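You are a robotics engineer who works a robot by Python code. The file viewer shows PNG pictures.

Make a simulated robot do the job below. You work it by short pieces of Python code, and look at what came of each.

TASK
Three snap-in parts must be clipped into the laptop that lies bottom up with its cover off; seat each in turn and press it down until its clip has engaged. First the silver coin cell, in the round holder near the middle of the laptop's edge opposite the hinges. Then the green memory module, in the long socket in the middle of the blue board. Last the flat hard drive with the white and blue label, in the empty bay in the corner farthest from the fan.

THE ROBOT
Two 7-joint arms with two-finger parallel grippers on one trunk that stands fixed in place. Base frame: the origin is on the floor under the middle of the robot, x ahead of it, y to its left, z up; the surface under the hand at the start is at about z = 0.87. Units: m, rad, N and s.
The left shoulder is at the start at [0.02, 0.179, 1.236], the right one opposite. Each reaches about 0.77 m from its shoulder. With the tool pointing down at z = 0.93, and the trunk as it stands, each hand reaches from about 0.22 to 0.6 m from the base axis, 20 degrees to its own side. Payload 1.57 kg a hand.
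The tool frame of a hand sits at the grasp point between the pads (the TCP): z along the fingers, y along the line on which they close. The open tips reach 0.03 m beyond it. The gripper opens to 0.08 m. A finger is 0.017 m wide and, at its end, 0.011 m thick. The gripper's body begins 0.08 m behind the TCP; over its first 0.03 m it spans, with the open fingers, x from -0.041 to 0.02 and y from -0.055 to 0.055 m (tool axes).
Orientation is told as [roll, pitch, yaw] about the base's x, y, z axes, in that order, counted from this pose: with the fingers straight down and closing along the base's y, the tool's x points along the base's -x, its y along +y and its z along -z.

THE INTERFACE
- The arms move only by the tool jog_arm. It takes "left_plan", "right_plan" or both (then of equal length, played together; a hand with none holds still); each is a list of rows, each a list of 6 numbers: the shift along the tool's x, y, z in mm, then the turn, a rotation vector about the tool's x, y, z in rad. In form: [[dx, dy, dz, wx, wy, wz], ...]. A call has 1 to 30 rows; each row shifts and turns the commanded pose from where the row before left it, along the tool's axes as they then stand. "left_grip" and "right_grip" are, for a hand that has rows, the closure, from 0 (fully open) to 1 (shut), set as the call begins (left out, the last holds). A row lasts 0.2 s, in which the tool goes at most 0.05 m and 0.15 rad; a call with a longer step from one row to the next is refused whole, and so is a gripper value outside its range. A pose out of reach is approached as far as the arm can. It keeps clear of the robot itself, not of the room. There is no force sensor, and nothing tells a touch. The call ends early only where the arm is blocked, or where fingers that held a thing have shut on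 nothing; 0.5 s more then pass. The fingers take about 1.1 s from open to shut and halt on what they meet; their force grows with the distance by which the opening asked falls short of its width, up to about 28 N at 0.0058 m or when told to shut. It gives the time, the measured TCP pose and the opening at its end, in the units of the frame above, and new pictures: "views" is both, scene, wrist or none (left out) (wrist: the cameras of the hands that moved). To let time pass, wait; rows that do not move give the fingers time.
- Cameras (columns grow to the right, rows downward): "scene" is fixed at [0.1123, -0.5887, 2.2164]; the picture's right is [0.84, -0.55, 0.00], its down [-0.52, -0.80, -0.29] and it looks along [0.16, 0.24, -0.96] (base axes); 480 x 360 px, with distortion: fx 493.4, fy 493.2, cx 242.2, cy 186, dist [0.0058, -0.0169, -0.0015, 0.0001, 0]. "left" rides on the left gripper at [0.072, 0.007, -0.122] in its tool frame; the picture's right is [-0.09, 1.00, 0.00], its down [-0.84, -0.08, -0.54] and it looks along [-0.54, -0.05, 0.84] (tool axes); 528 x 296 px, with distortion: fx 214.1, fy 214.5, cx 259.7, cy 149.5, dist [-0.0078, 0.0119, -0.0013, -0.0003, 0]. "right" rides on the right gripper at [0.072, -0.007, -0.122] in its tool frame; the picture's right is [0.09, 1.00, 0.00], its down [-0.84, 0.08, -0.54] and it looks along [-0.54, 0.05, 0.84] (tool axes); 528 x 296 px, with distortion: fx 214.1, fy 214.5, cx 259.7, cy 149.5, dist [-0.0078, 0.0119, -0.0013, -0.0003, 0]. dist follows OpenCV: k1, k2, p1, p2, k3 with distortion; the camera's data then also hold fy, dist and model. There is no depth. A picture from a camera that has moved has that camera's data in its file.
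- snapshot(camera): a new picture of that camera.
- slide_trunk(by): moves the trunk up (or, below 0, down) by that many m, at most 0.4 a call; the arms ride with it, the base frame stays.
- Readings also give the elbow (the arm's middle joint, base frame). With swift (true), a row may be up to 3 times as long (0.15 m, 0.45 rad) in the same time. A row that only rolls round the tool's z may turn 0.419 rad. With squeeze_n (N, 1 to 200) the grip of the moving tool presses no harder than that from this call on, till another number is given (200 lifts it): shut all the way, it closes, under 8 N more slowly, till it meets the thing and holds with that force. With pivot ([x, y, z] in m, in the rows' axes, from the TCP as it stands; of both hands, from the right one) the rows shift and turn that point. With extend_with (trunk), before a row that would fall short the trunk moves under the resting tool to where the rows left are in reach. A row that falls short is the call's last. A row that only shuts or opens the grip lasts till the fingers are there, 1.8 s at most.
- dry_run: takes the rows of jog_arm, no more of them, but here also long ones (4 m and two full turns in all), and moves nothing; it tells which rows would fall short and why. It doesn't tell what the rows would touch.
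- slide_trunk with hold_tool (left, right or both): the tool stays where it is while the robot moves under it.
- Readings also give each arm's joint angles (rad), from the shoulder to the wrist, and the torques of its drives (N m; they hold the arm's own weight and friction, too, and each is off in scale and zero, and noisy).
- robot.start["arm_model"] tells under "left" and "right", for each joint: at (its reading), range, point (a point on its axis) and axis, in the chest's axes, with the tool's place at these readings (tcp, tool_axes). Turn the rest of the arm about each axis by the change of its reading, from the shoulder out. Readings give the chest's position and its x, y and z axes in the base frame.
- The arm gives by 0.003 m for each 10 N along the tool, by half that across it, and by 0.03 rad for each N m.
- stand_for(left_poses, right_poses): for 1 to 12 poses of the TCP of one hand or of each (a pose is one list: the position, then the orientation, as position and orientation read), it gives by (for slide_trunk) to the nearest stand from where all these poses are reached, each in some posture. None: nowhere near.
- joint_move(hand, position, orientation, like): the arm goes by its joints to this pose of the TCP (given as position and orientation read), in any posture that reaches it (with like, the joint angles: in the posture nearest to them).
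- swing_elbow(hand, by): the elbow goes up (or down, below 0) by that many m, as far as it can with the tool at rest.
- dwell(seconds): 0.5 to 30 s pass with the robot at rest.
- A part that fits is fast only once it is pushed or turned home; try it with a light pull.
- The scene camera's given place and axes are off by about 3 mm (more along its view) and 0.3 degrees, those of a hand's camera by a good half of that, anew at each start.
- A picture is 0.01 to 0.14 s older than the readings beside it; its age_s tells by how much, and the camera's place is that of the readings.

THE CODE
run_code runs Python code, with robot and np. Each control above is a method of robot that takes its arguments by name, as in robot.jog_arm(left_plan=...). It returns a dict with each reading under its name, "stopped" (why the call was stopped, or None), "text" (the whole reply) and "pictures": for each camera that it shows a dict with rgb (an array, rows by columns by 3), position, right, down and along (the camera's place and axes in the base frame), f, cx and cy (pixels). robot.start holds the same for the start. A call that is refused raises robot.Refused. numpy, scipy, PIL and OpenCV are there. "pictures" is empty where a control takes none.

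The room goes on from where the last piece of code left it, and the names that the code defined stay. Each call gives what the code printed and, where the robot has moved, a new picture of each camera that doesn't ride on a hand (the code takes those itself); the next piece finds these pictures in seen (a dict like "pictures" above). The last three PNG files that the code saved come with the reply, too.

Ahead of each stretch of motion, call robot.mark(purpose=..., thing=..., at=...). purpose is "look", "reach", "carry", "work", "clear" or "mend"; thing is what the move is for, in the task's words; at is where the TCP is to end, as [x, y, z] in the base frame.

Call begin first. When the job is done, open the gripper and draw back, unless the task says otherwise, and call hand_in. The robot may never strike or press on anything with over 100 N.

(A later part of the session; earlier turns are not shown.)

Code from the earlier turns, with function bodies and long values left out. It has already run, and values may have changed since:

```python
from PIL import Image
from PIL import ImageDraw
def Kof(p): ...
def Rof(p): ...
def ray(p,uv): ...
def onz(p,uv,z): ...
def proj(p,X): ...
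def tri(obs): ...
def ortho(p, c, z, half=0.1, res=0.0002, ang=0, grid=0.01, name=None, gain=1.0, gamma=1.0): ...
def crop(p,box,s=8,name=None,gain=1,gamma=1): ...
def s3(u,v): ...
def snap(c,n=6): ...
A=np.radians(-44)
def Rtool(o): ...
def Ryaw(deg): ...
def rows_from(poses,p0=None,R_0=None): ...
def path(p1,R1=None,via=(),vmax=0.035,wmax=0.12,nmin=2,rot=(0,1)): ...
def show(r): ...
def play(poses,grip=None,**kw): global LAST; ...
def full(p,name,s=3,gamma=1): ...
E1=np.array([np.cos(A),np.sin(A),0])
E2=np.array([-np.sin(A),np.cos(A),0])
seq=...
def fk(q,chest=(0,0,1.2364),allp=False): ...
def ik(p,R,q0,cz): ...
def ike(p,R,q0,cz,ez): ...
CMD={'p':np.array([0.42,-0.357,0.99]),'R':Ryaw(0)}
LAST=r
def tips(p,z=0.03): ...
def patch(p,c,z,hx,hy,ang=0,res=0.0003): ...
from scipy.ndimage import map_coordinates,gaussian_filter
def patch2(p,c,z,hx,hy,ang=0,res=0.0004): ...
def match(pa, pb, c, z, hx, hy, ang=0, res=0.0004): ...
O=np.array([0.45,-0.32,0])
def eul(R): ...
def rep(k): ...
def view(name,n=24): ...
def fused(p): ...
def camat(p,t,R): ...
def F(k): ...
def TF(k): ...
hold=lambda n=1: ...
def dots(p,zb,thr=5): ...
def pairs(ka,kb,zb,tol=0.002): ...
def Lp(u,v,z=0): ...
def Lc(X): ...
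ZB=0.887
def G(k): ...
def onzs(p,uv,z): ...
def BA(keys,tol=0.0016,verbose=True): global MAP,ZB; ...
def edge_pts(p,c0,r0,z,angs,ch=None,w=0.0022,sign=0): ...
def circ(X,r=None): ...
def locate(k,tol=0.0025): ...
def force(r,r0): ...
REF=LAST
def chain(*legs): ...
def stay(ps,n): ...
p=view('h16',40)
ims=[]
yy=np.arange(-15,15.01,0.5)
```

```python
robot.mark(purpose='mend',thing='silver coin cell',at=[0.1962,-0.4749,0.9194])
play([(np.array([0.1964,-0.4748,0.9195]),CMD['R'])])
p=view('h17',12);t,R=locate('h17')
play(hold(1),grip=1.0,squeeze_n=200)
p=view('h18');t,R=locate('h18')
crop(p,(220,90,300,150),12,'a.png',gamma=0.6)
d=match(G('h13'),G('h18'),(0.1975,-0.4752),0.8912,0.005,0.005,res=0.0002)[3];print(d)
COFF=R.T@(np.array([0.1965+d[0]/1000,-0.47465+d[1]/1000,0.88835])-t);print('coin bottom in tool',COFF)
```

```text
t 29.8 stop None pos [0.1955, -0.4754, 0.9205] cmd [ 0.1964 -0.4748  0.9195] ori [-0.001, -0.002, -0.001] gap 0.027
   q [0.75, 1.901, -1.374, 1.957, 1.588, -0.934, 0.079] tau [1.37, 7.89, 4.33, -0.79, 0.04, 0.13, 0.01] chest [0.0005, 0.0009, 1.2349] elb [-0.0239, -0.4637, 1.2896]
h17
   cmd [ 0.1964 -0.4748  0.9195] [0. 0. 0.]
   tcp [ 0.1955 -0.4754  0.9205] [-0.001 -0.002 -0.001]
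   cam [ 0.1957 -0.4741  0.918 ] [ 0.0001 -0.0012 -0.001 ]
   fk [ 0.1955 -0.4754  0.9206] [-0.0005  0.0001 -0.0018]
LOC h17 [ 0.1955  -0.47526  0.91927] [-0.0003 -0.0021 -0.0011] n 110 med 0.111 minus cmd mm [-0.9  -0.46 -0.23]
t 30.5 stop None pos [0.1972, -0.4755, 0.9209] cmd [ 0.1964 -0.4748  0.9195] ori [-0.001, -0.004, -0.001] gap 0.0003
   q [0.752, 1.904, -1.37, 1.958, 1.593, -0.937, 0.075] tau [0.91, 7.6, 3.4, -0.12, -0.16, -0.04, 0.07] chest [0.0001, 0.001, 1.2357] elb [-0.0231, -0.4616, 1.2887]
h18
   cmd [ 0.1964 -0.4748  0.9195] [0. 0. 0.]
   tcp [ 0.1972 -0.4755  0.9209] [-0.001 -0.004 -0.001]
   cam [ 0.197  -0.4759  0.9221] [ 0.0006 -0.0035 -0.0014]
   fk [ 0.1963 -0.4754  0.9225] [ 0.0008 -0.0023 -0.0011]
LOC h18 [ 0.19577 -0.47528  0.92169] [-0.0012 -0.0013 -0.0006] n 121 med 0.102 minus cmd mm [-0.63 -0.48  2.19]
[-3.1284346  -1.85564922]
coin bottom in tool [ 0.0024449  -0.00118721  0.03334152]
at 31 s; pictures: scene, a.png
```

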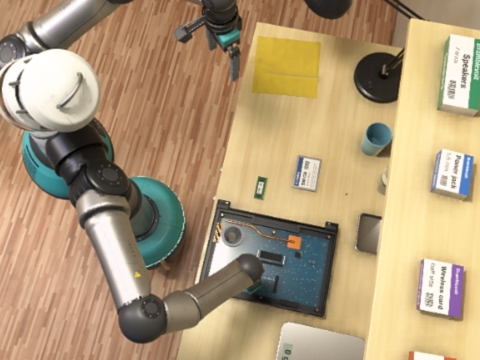

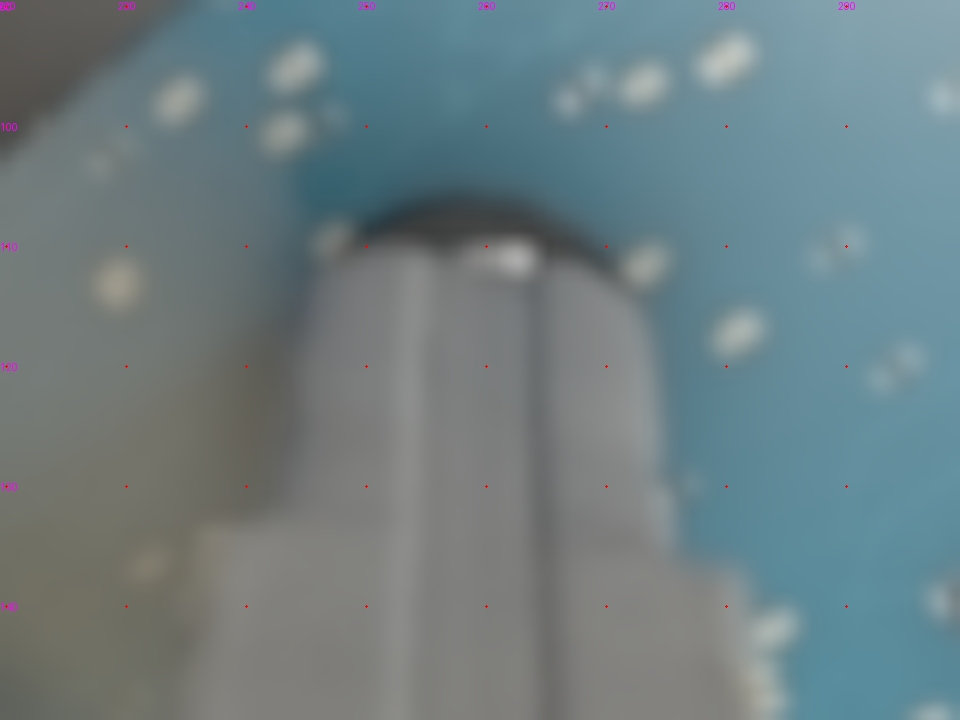

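```python
robot.mark(purpose='work',thing='silver coin cell',at=[0.1962,-0.4749,0.9213])
play(stay(path([0.1960,-0.4750,0.9070],vmax=0.004),3),squeeze_n=12)
p=view('h19');t,R=locate('h19');print('F',force(LAST,REF))
crop(p,(220,90,300,150),12,'a.png',gamma=0.6)
play(path([0.1966,-0.4747,0.9255],vmax=0.008))
play(hold(1),grip=0.66)
p=view('h20',40);t,R=locate('h20')
ortho(G('h20'),(0.1957,-0.4749),0.8912,half=0.02,res=0.00005,grid=0.005,name='c.png',gamma=0.6)
def coinpos(k):
    print(k,'rel h13',match(G('h13'),G(k),(0.1975,-0.4752),0.8912,0.005,0.005,res=0.0002)[2:],circ(edge_pts(G(k),(0.196,-0.4752),0.0105,0.8912,list(range(0,360,10)),ch=[1,0,0],sign=-1))[0])
coinpos('h20')
```

```text
t 32.0 stop None pos [0.1971, -0.4755, 0.9206] cmd [ 0.196 -0.475  0.907] ori [-0.003, -0.008, -0.005] gap 0.0003
   q [0.749, 1.901, -1.37, 1.95, 1.593, -0.93, 0.073] tau [-2.88, 0.95, -2.2, -0.95, -0.62, 0.94, 0.02] chest [-0.0019, 0.003, 1.2355] elb [-0.0221, -0.4623, 1.2886]
h19
   cmd [ 0.196 -0.475  0.907] [0. 0. 0.]
   tcp [ 0.1971 -0.4755  0.9206] [-0.003 -0.008 -0.005]
   cam [ 0.1964 -0.4746  0.9215] [-0.0038 -0.0057 -0.0029]
   fk [ 0.1975 -0.4774  0.9215] [-0.0012 -0.0068 -0.0035]
LOC h19 [ 0.19571 -0.4753   0.92129] [-0.0035 -0.0062 -0.0024] n 119 med 0.105 minus cmd mm [-0.29 -0.3  14.29]
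F [-3.7  3.4 33. ]
t 33.1 stop None pos [0.1949, -0.4749, 0.9254] cmd [ 0.1966 -0.4747  0.9255] ori [0.0, 0.001, -0.001] gap 0.0003
   q [0.803, 1.911, -1.4, 1.965, 1.588, -0.963, 0.072] tau [2.23, 7.72, 4.92, -0.64, 0.01, -0.09, -0.1] chest [0.0001, 0.0001, 1.2367] elb [-0.0286, -0.4648, 1.2875]
t 33.8 stop None pos [0.1951, -0.4751, 0.9259] cmd [ 0.1966 -0.4747  0.9255] ori [0.0, 0.001, -0.001] gap 0.0272
   q [0.805, 1.911, -1.398, 1.963, 1.59, -0.965, 0.072] tau [1.61, 7.99, 4.58, -0.44, -0.03, 0.0, -0.01] chest [-0.0001, 0.0002, 1.2368] elb [-0.0286, -0.4648, 1.2875]
h20
   cmd [ 0.1966 -0.4747  0.9255] [0. 0. 0.]
   tcp [ 0.1951 -0.4751  0.9259] [ 0.     0.001 -0.001]
   cam [ 0.1957 -0.4762  0.9255] [ 0.0004 -0.0004 -0.0007]
   fk [ 0.1952 -0.4759  0.9266] [ 0.0007 -0.0008 -0.0037]
LOC h20 [ 0.1946  -0.47615  0.92613] [ 0.0005 -0.0008 -0.0006] n 108 med 0.111 minus cmd mm [-2.   -1.45  0.63]
h20 rel h13 (np.float64(0.9700486746208966), array([-0.01397827, -0.00912303])) [ 196.44558637 -474.62653049   10.19407085]
at 34 s; pictures: scene, a.png, c.png
```

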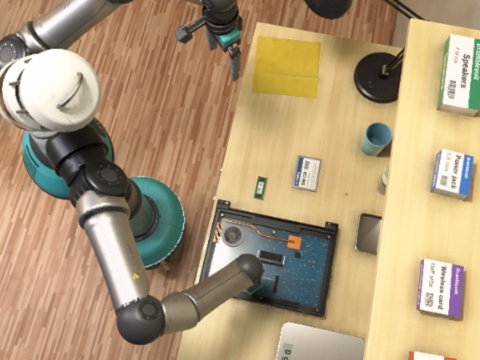

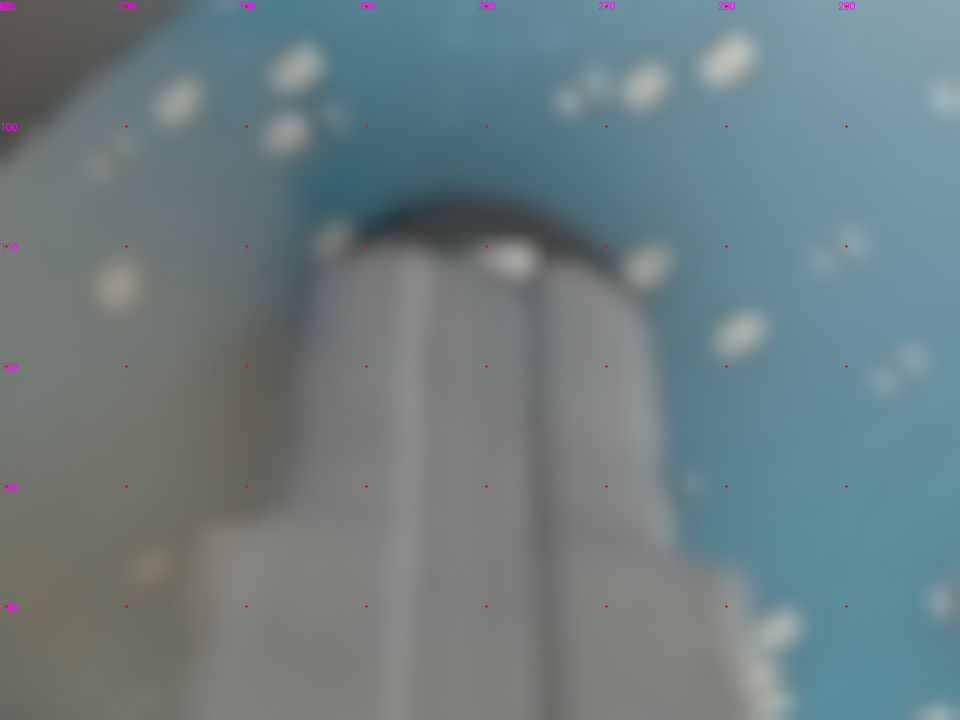

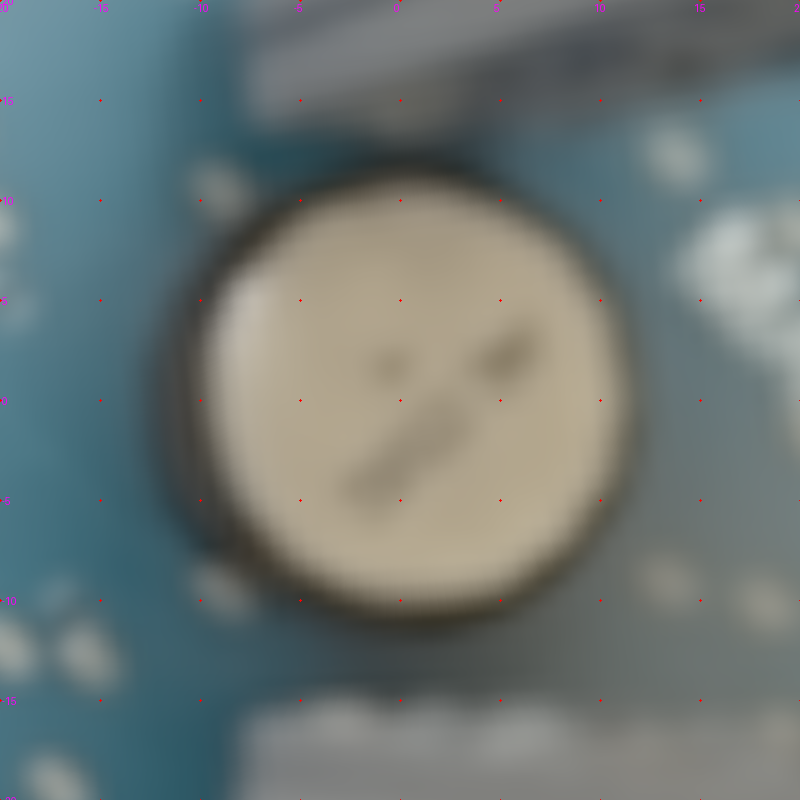

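```python
robot.mark(purpose='work',thing='silver coin cell',at=[0.1964,-0.4746,0.919])
play(path([0.1976,-0.4739,0.9186],vmax=0.005))
play(hold(1),grip=1.0,squeeze_n=1)
p=view('h21');t,R=locate('h21');print('F',force(LAST,REF));coinpos('h21')
crop(p,(220,90,300,150),12,'a.png',gamma=0.6)
```

```text
t 34.5 stop None pos [0.1962, -0.4754, 0.9174] cmd [ 0.1976 -0.4739  0.9186] ori [0.0, 0.001, -0.001] gap 0.0272
   q [0.796, 1.892, -1.407, 1.953, 1.576, -0.951, 0.082] tau [1.27, 7.92, 4.48, 0.08, -0.07, 0.16, 0.09] chest [-0.0001, 0.0002, 1.2368] elb [-0.0237, -0.4646, 1.2874]
t 39.7 stop None pos [0.1962, -0.4749, 0.9175] cmd [ 0.1976 -0.4739  0.9186] ori [0.002, 0.001, -0.001] gap 0.0197
   q [0.796, 1.892, -1.407, 1.953, 1.578, -0.951, 0.08] tau [1.61, 8.84, 4.54, -0.98, -0.42, -0.07, 0.02] chest [-0.0001, 0.0004, 1.2368] elb [-0.0234, -0.4637, 1.2834]
h21
   cmd [ 0.1976 -0.4739  0.9186] [0. 0. 0.]
   tcp [ 0.1962 -0.4749  0.9175] [ 0.002  0.001 -0.001]
   cam [ 0.1971 -0.4742  0.919 ] [0.0014 0.0012 0.0013]
   fk [ 0.1964 -0.4748  0.9191] [ 0.0015  0.0015 -0.0014]
LOC h21 [ 0.19627 -0.47484  0.91889] [ 0.0012 -0.0006 -0.0003] n 109 med 0.09 minus cmd mm [-1.33 -0.94  0.29]
F [ 0.5  1.8 -2.1]
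h21 rel h13 (np.float64(0.9453334459050188), array([ 0.07020962, -0.00115867])) [ 196.47935991 -474.55065139   10.07948413]
at 46 s; pictures: scene, a.png
```

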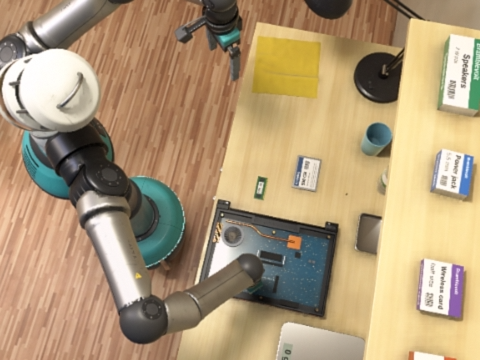

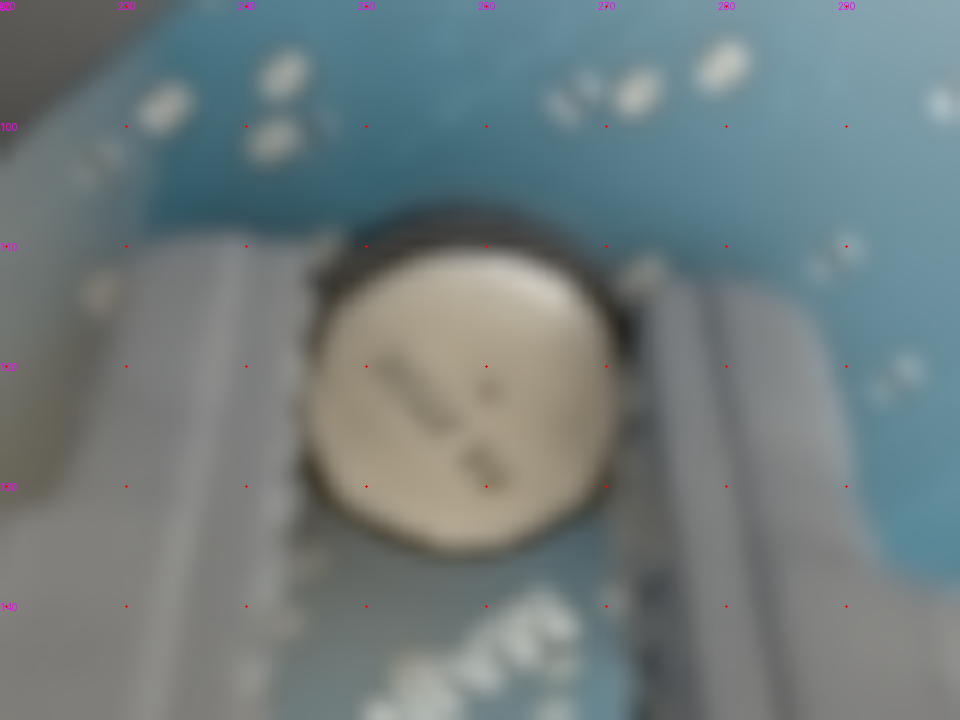

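```python
play(path([0.1976,-0.4737,0.9206],vmax=0.005))
p=view('h22',4);t,R=locate('h22');print('F',force(LAST,REF));coinpos('h22')
crop(p,(220,90,300,150),12,'a.png',gamma=0.6)
```

```text
t 48.9 stop None pos [0.197, -0.4732, 0.9219] cmd [ 0.1976 -0.4737  0.9206] ori [0.0, 0.001, -0.001] gap 0.0028
   q [0.798, 1.895, -1.4, 1.96, 1.578, -0.958, 0.086] tau [1.98, 7.87, 4.81, -0.51, 0.02, 0.01, -0.04] chest [-0.0001, 0.0002, 1.2368] elb [-0.0233, -0.462, 1.2846]
h22
   cmd [ 0.1976 -0.4737  0.9206] [0. 0. 0.]
   tcp [ 0.197  -0.4732  0.9219] [ 0.     0.001 -0.001]
   cam [ 0.1971 -0.4735  0.9222] [ 0.0009 -0.0002  0.001 ]
   fk [ 0.1974 -0.4735  0.9216] [ 0.0013  0.0002 -0.0023]
LOC h22 [ 0.19691 -0.4742   0.92191] [0.0002 0.0005 0.0004] n 112 med 0.119 minus cmd mm [-0.69 -0.5   1.31]
F [-0.5  0.3 -1.6]
h22 rel h13 (np.float64(0.5057162482573803), array([-4.74914247,  0.67638048])) [ 196.44217263 -476.44415735   10.40364134]
at 49 s; pictures: scene, a.png
```

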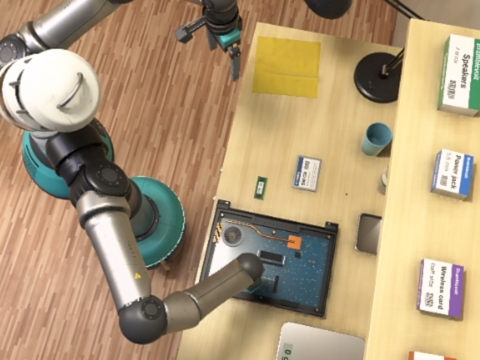

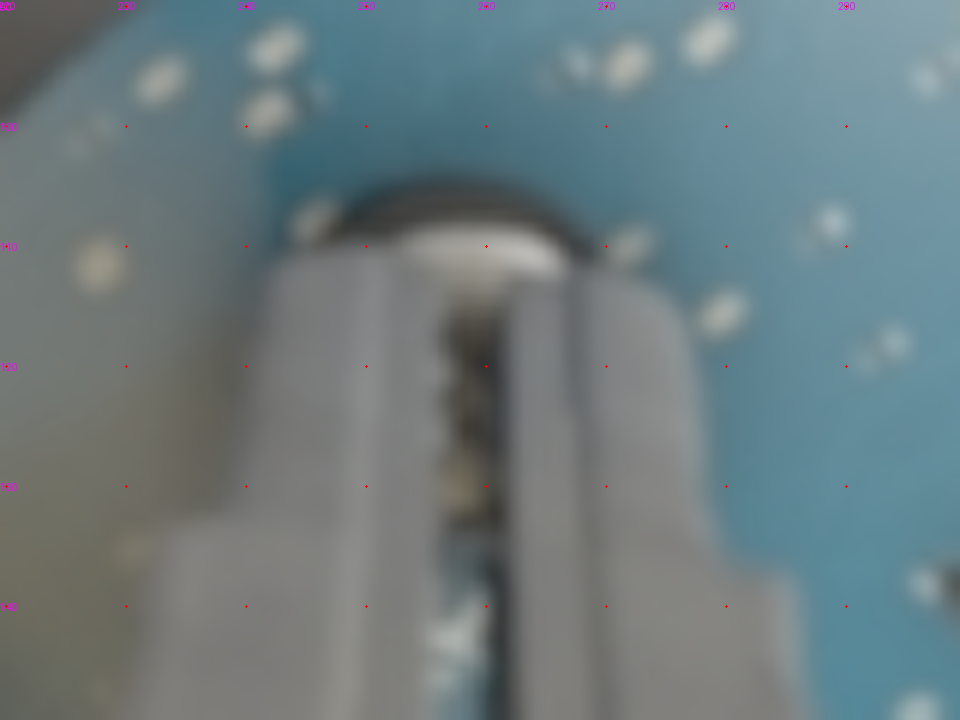

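```python
robot.mark(purpose='clear',thing='silver coin cell',at=[0.2,-0.472,0.95])
play(path([0.2,-0.472,0.95],via=[[0.1976,-0.4737,0.94]],vmax=0.015),grip=0.44,squeeze_n=14)
p=view('h23',16);t,R=locate('h23');coinpos('h23')
full(p,'a.png',gamma=0.8)
ortho(G('h23'),(0.27,-0.51),ZB,half=0.12,res=0.0002,ang=A,grid=0.02,name='c.png',gamma=0.7)
ortho(G('c2'),O-0.086*E1-0.022*E2,0.8725,half=0.04,res=0.00008,ang=A,grid=0.01,name='b.png')
```

```text
t 49.9 stop None pos [0.2015, -0.4729, 0.9505] cmd [ 0.2   -0.472  0.95 ] ori [0.0, 0.001, -0.001] gap 0.0448
   q [0.819, 1.936, -1.328, 1.988, 1.621, -1.04, 0.072] tau [1.63, 8.18, 4.43, -0.63, 0.06, 0.1, 0.0] chest [-0.0001, 0.0002, 1.2368] elb [-0.0351, -0.4606, 1.2934]
h23
   cmd [ 0.2   -0.472  0.95 ] [0. 0. 0.]
   tcp [ 0.2015 -0.4729  0.9505] [ 0.     0.001 -0.001]
   cam [ 0.2017 -0.4723  0.9499] [0.0017 0.001  0.0028]
   fk [ 0.2021 -0.4726  0.9505] [ 0.0002 -0.0021 -0.0008]
LOC h23 [ 0.2013  -0.47265  0.95026] [ 0.0004 -0.0006  0.0005] n 123 med 0.083 minus cmd mm [ 1.3  -0.65  0.26]
h23 rel h13 (np.float64(0.7124541417086083), array([ 0.11617139, -0.04328696])) [ 196.42691639 -474.6455087    10.19586287]
at 50 s; pictures: scene, a.png, c.png, b.png
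```

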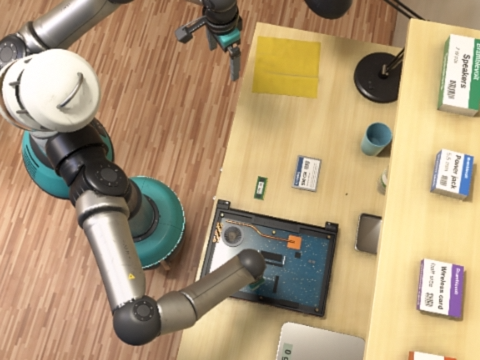

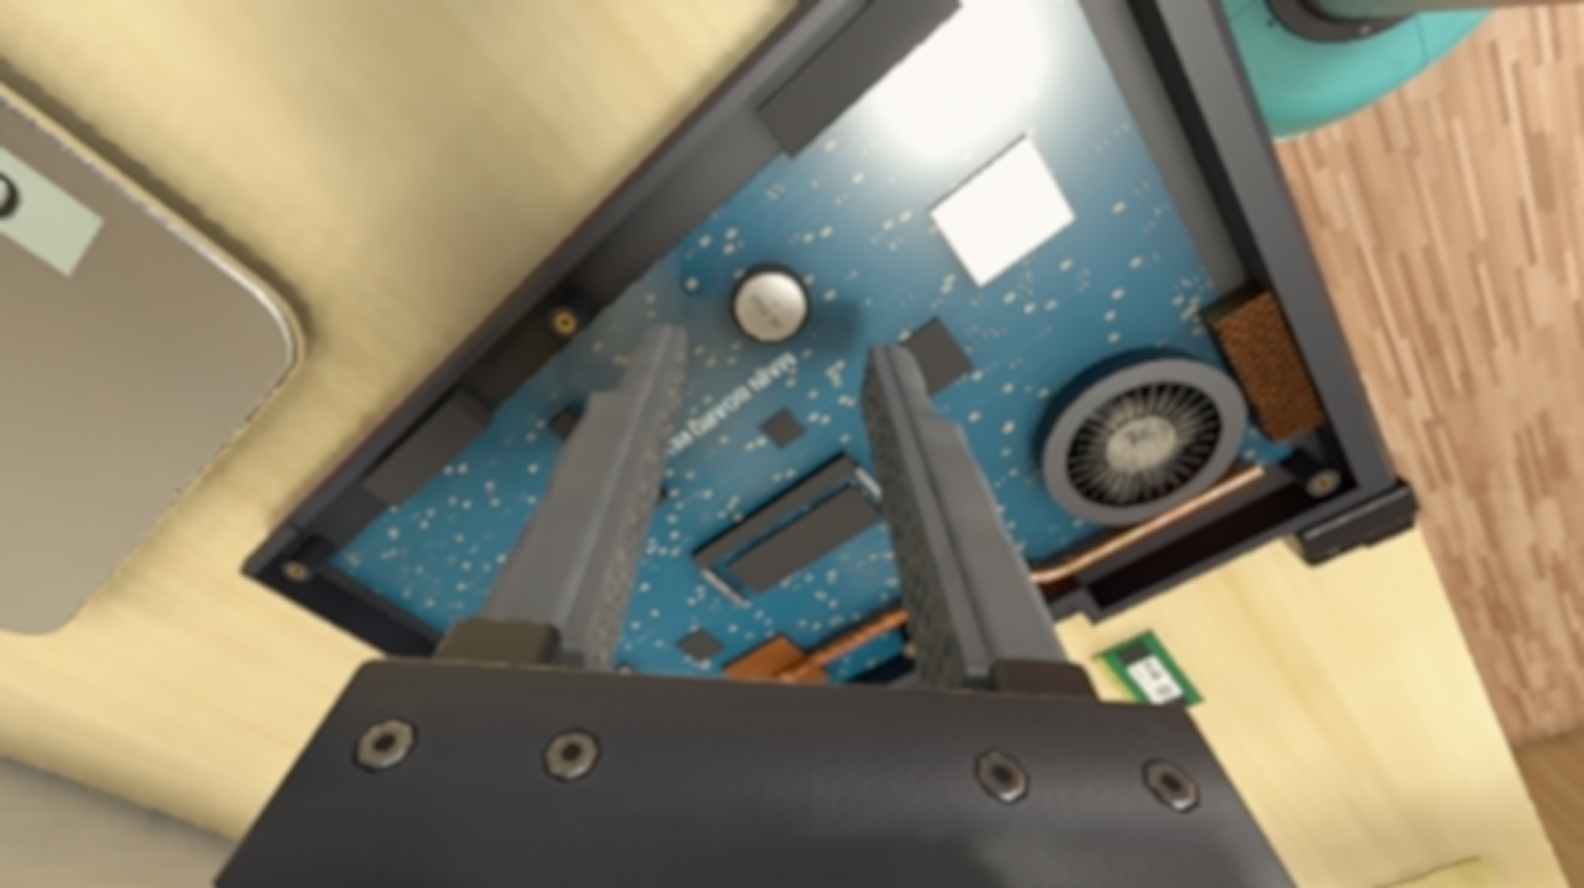

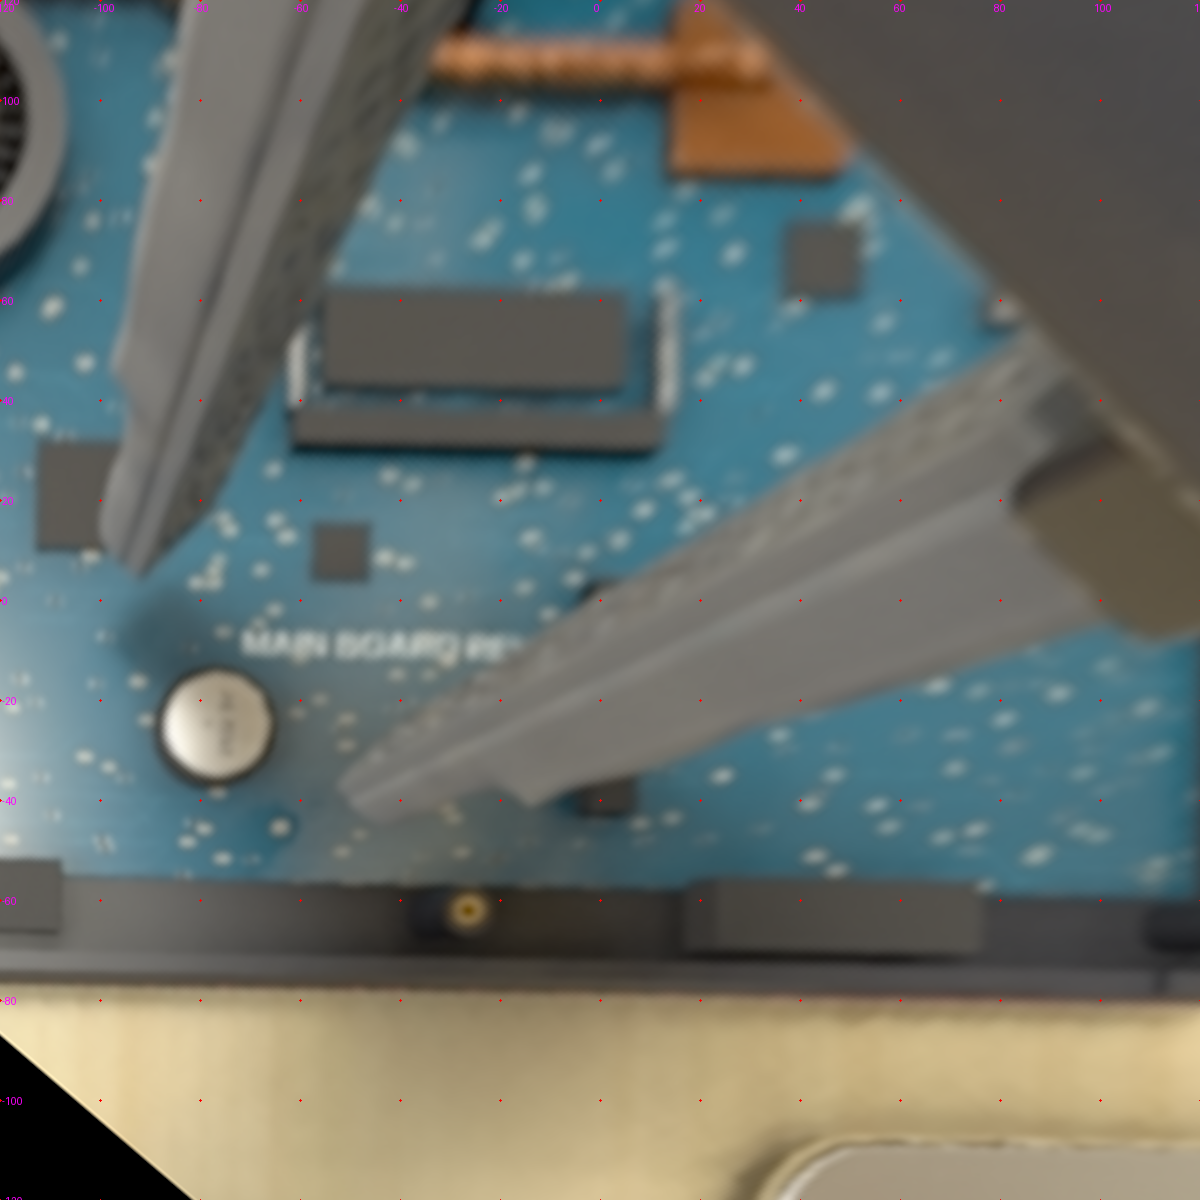

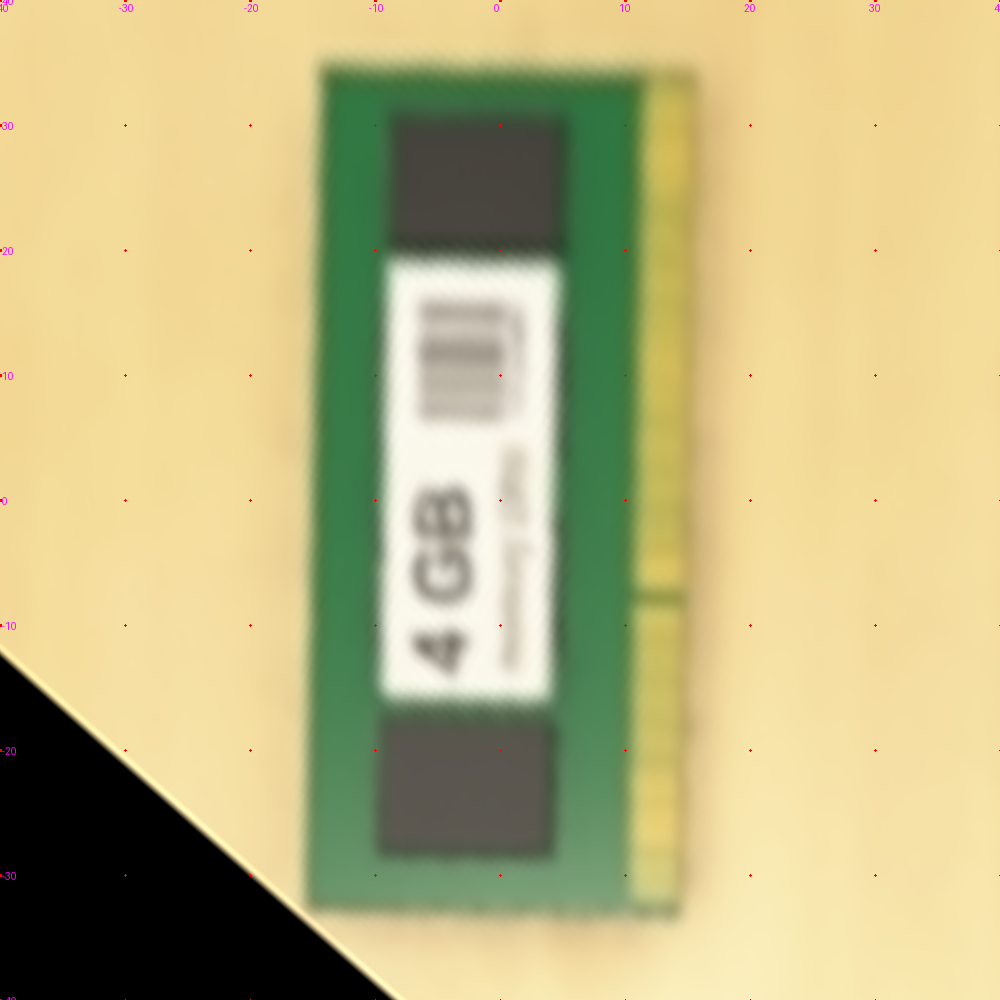

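```python
MEM=O-0.0858*E1-0.0211*E2;print(MEM)
ps=path([MEM[0],MEM[1],0.914],Ryaw(45),via=[[0.22,-0.45,0.99],[MEM[0],MEM[1],0.99],[MEM[0],MEM[1],0.97]],vmax=0.04,rot=(0,0.85),wmax=0.13)
print(np.round([x[0] for x in ps],3))
d=robot.dry_run(right_plan=rows_from(ps+[(np.array(a_),Ryaw(b_)) for a_,b_ in seq[7:]]))['text'];print(d)
if 'every row' in d:
    robot.mark(purpose='reach',thing='green memory module',at=[float(MEM[0]),float(MEM[1]),0.9])
    play(ps)
    p=view('m1',16);full(p,'a.png')
    ortho(F('m1'),MEM,0.8725,half=0.05,res=0.0001,ang=np.radians(45),grid=0.01,name='b.png')
```

```text
[ 0.37362335 -0.27557638  0.        ]
[[ 0.208 -0.464  0.959]
 [ 0.221 -0.448  0.967]
 [ 0.24  -0.427  0.973]
 [ 0.262 -0.402  0.977]
 [ 0.286 -0.375  0.98 ]
 [ 0.31  -0.348  0.979]
 [ 0.334 -0.321  0.976]
 [ 0.355 -0.297  0.967]
 [ 0.37  -0.28   0.95 ]
 [ 0.373 -0.276  0.928]
 [ 0.374 -0.276  0.914]]
every row is in reach
t 52.5 stop None pos [0.3745, -0.2766, 0.9115] cmd [ 0.3736 -0.2756  0.914 ] ori [0.001, 0.002, 0.784] gap 0.0448
   q [0.906, 1.089, -1.117, 1.838, 1.25, -1.506, -0.094] tau [8.5, 4.74, 5.23, 1.67, -0.08, 0.07, 0.09] chest [0.0, 0.0002, 1.2368] elb [0.1496, -0.4287, 1.1503]
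m1
   cmd [ 0.3736 -0.2756  0.914 ] [0.     0.     0.7854]
   tcp [ 0.3745 -0.2766  0.9115] [0.001 0.002 0.784]
   cam [ 0.3763 -0.2749  0.9127] [-0.0011  0.0022  0.7862]
   fk [ 0.3749 -0.2759  0.9124] [-0.0003  0.0009  0.7846]
at 53 s; pictures: scene, a.png, b.png
```

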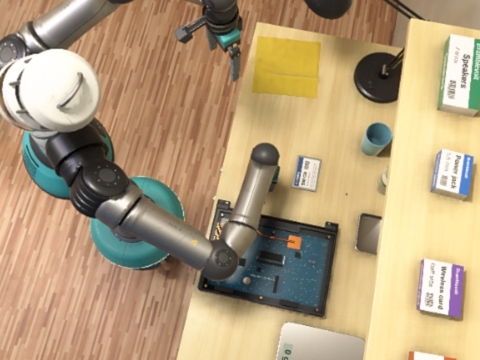

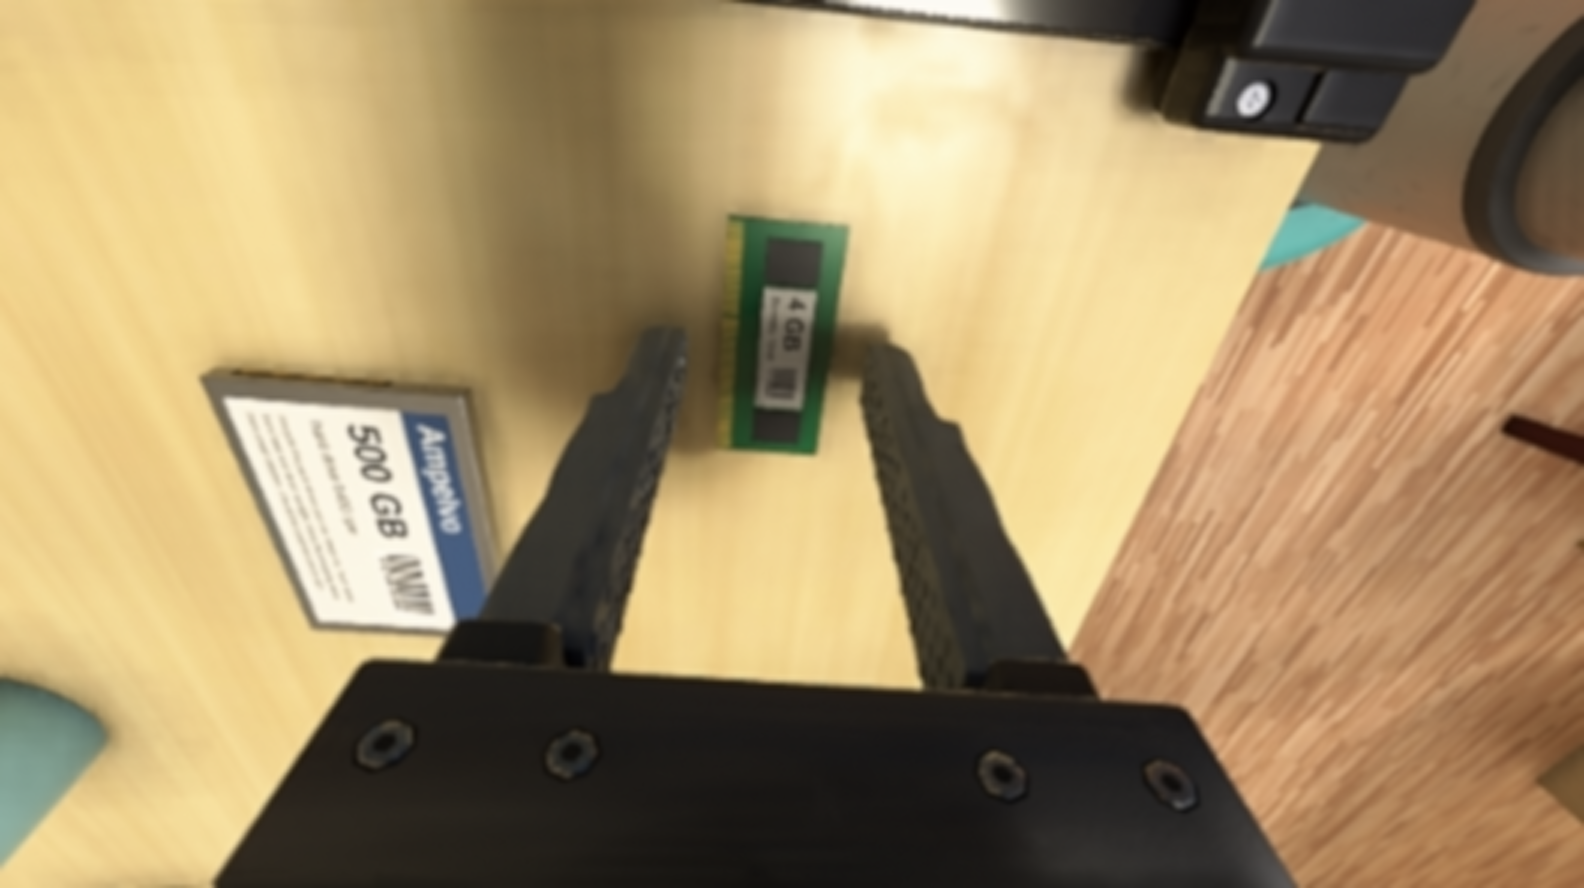

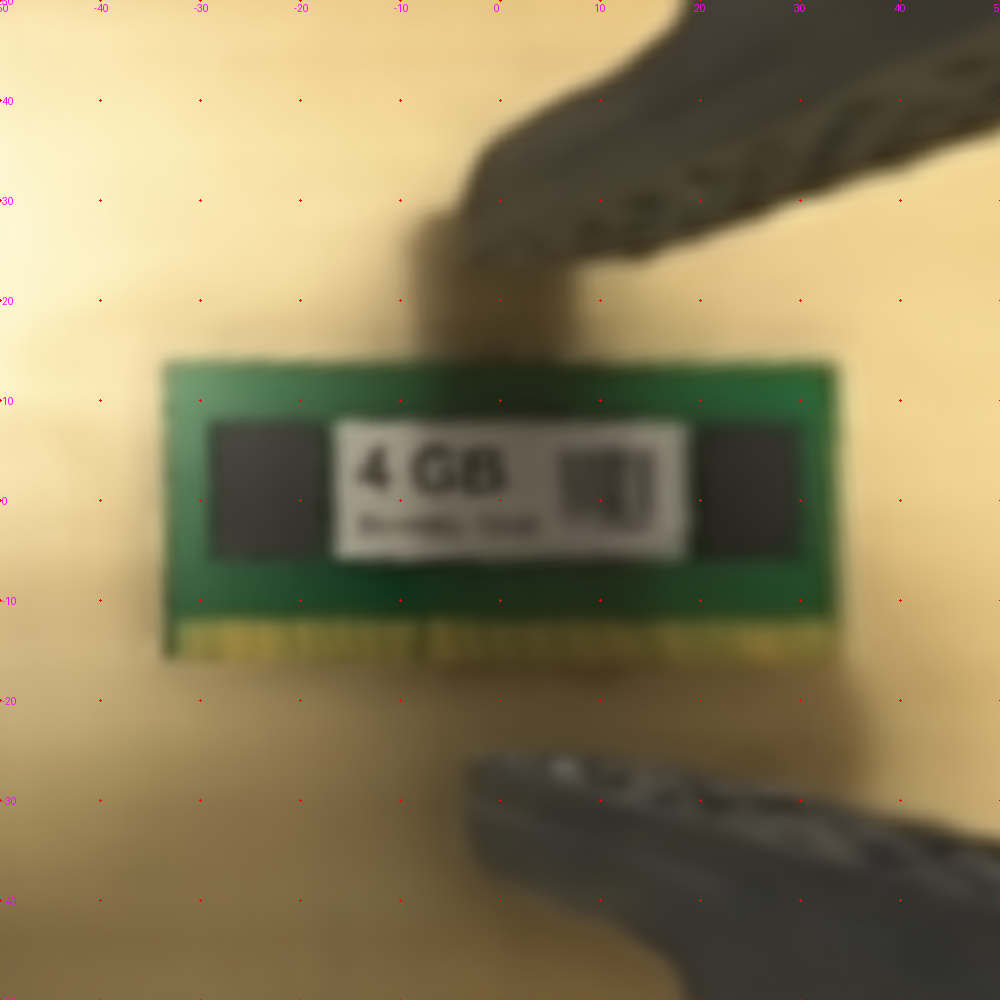

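```python
REF=LAST
play(path([0.3740,-0.2760,0.8993],Ryaw(44.8),vmax=0.007));print(force(LAST,REF))
p=view('m2',8)
ortho(TF('m2'),(0,0),-0.0275,half=0.045,res=0.0001,grid=0.01,name='a.png',gamma=0.7)
```

```text
t 53.3 stop None pos [0.375, -0.2772, 0.8999] cmd [ 0.374  -0.276   0.8993] ori [-0.001, 0.0, 0.784] gap 0.0445
   q [0.885, 1.08, -1.127, 1.819, 1.229, -1.477, -0.099] tau [7.07, 4.17, 4.41, 1.58, -0.04, 0.39, -0.01] chest [-0.0002, 0.0002, 1.2369] elb [0.1481, -0.4253, 1.1452]
[-0.5 -0.7  4.1]
m2
   cmd [ 0.374  -0.276   0.8993] [0.     0.     0.7819]
   tcp [ 0.375  -0.2772  0.8999] [-0.001  0.     0.784]
   cam [ 0.3751 -0.2761  0.8998] [-0.0018 -0.0003  0.7853]
   fk [ 0.3753 -0.2765  0.9   ] [-0.0023  0.0001  0.7834]
at 53 s; pictures: scene, a.png
```

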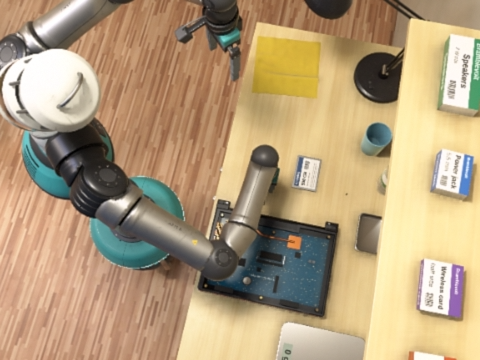

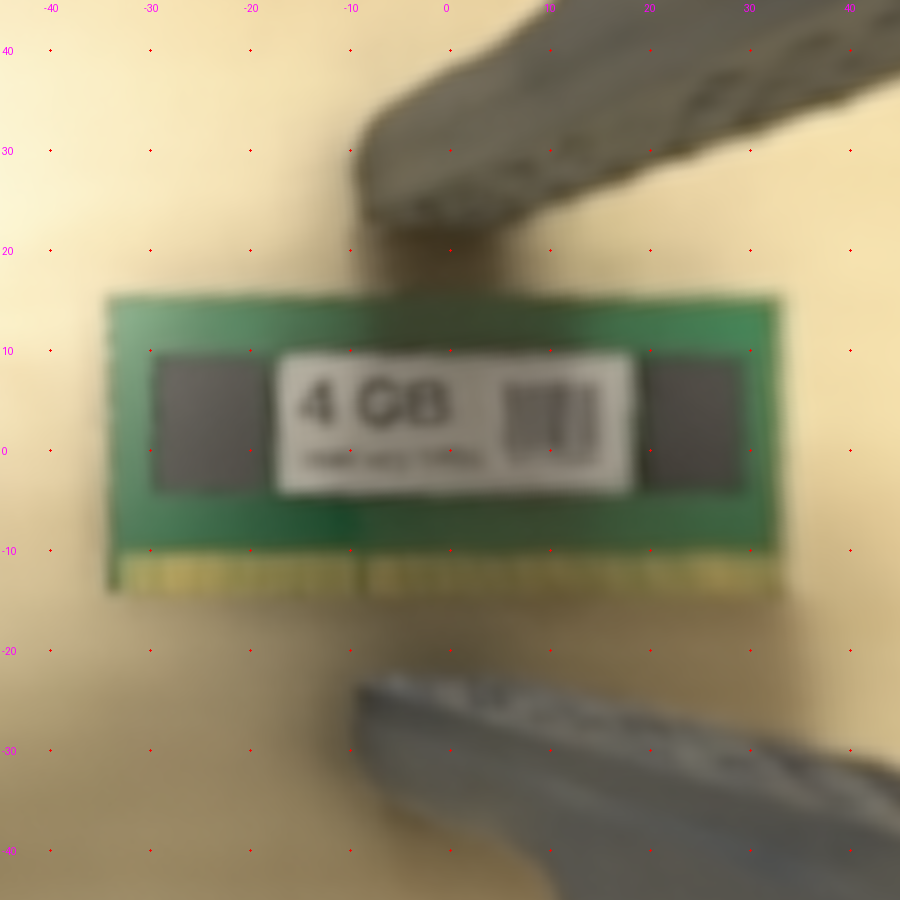

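```python
r=play(hold(1),grip=1.0,squeeze_n=8)
p=view('m3',6)
ortho(TF('m3'),(0,0),-0.0275,half=0.045,res=0.0001,grid=0.01,name='a.png',gamma=0.7)
if 0.027<r['right_finger_gap']<0.032:
    SK=Lp(-24.5,51);print(SK)
    robot.mark(purpose='carry',thing='green memory module',at=[float(SK[0]),float(SK[1]),0.921])
    ps=path([SK[0],SK[1],0.945],Ryaw(-44.9),via=[[0.374,-0.276,0.98],[0.37,-0.285,0.99],[SK[0],SK[1],0.99]],vmax=0.035,rot=(0.08,0.97),wmax=0.145)
    print(len(ps))
    play(ps)
    p=view('m4',12);t,R=locate('m4',0.003);print(Lc(t))
    full(p,'b.png',gamma=0.8)
    ortho(G('m4'),(0.27,-0.51),ZB,half=0.12,res=0.0002,ang=A,grid=0.02,name='c.png',gamma=0.7)
```

```text
t 54.9 stop None pos [0.3751, -0.2768, 0.8999] cmd [ 0.374  -0.276   0.8993] ori [0.0, -0.001, 0.784] gap 0.0294
   q [0.885, 1.08, -1.126, 1.819, 1.23, -1.477, -0.101] tau [7.68, 4.13, 4.63, 1.19, -0.13, 0.16, -0.01] chest [-0.0003, 0.0003, 1.2369] elb [0.1501, -0.426, 1.1423]
m3
   cmd [ 0.374  -0.276   0.8993] [0.     0.     0.7819]
   tcp [ 0.3751 -0.2768  0.8999] [ 0.    -0.001  0.784]
   cam [ 0.3756 -0.2755  0.9001] [0.0011 0.0009 0.7867]
   fk [ 0.3754 -0.2763  0.9003] [-0.0016 -0.0009  0.785 ]
[ 0.28780375 -0.45629454  0.        ]
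17
t 58.8 stop None pos [0.2887, -0.4574, 0.9441] cmd [ 0.2878 -0.4563  0.945 ] ori [0.001, -0.002, -0.784] gap 0.0294
   q [0.731, 1.641, -1.063, 1.787, 1.55, -1.234, 0.949] tau [4.47, 7.63, 5.71, -0.38, 0.03, -0.02, -0.04] chest [-0.0001, 0.0002, 1.2368] elb [0.0352, -0.472, 1.2383]
m4
   cmd [ 0.2878 -0.4563  0.945 ] [ 0.      0.     -0.7837]
   tcp [ 0.2887 -0.4574  0.9441] [ 0.001 -0.002 -0.784]
   cam [ 0.2893 -0.4578  0.9435] [ 0.0009 -0.0034 -0.7825]
   fk [ 0.2886 -0.4581  0.9437] [ 0.0014 -0.0024 -0.7848]
LOC m4 [ 0.28814 -0.45814  0.94279] [ 0.0009 -0.0045 -0.7816] n 91 med 0.122 minus cmd mm [ 0.34 -1.85 -2.21]
[-22.97  49.9  942.79]
at 59 s; pictures: scene, a.png, b.png, c.png
```

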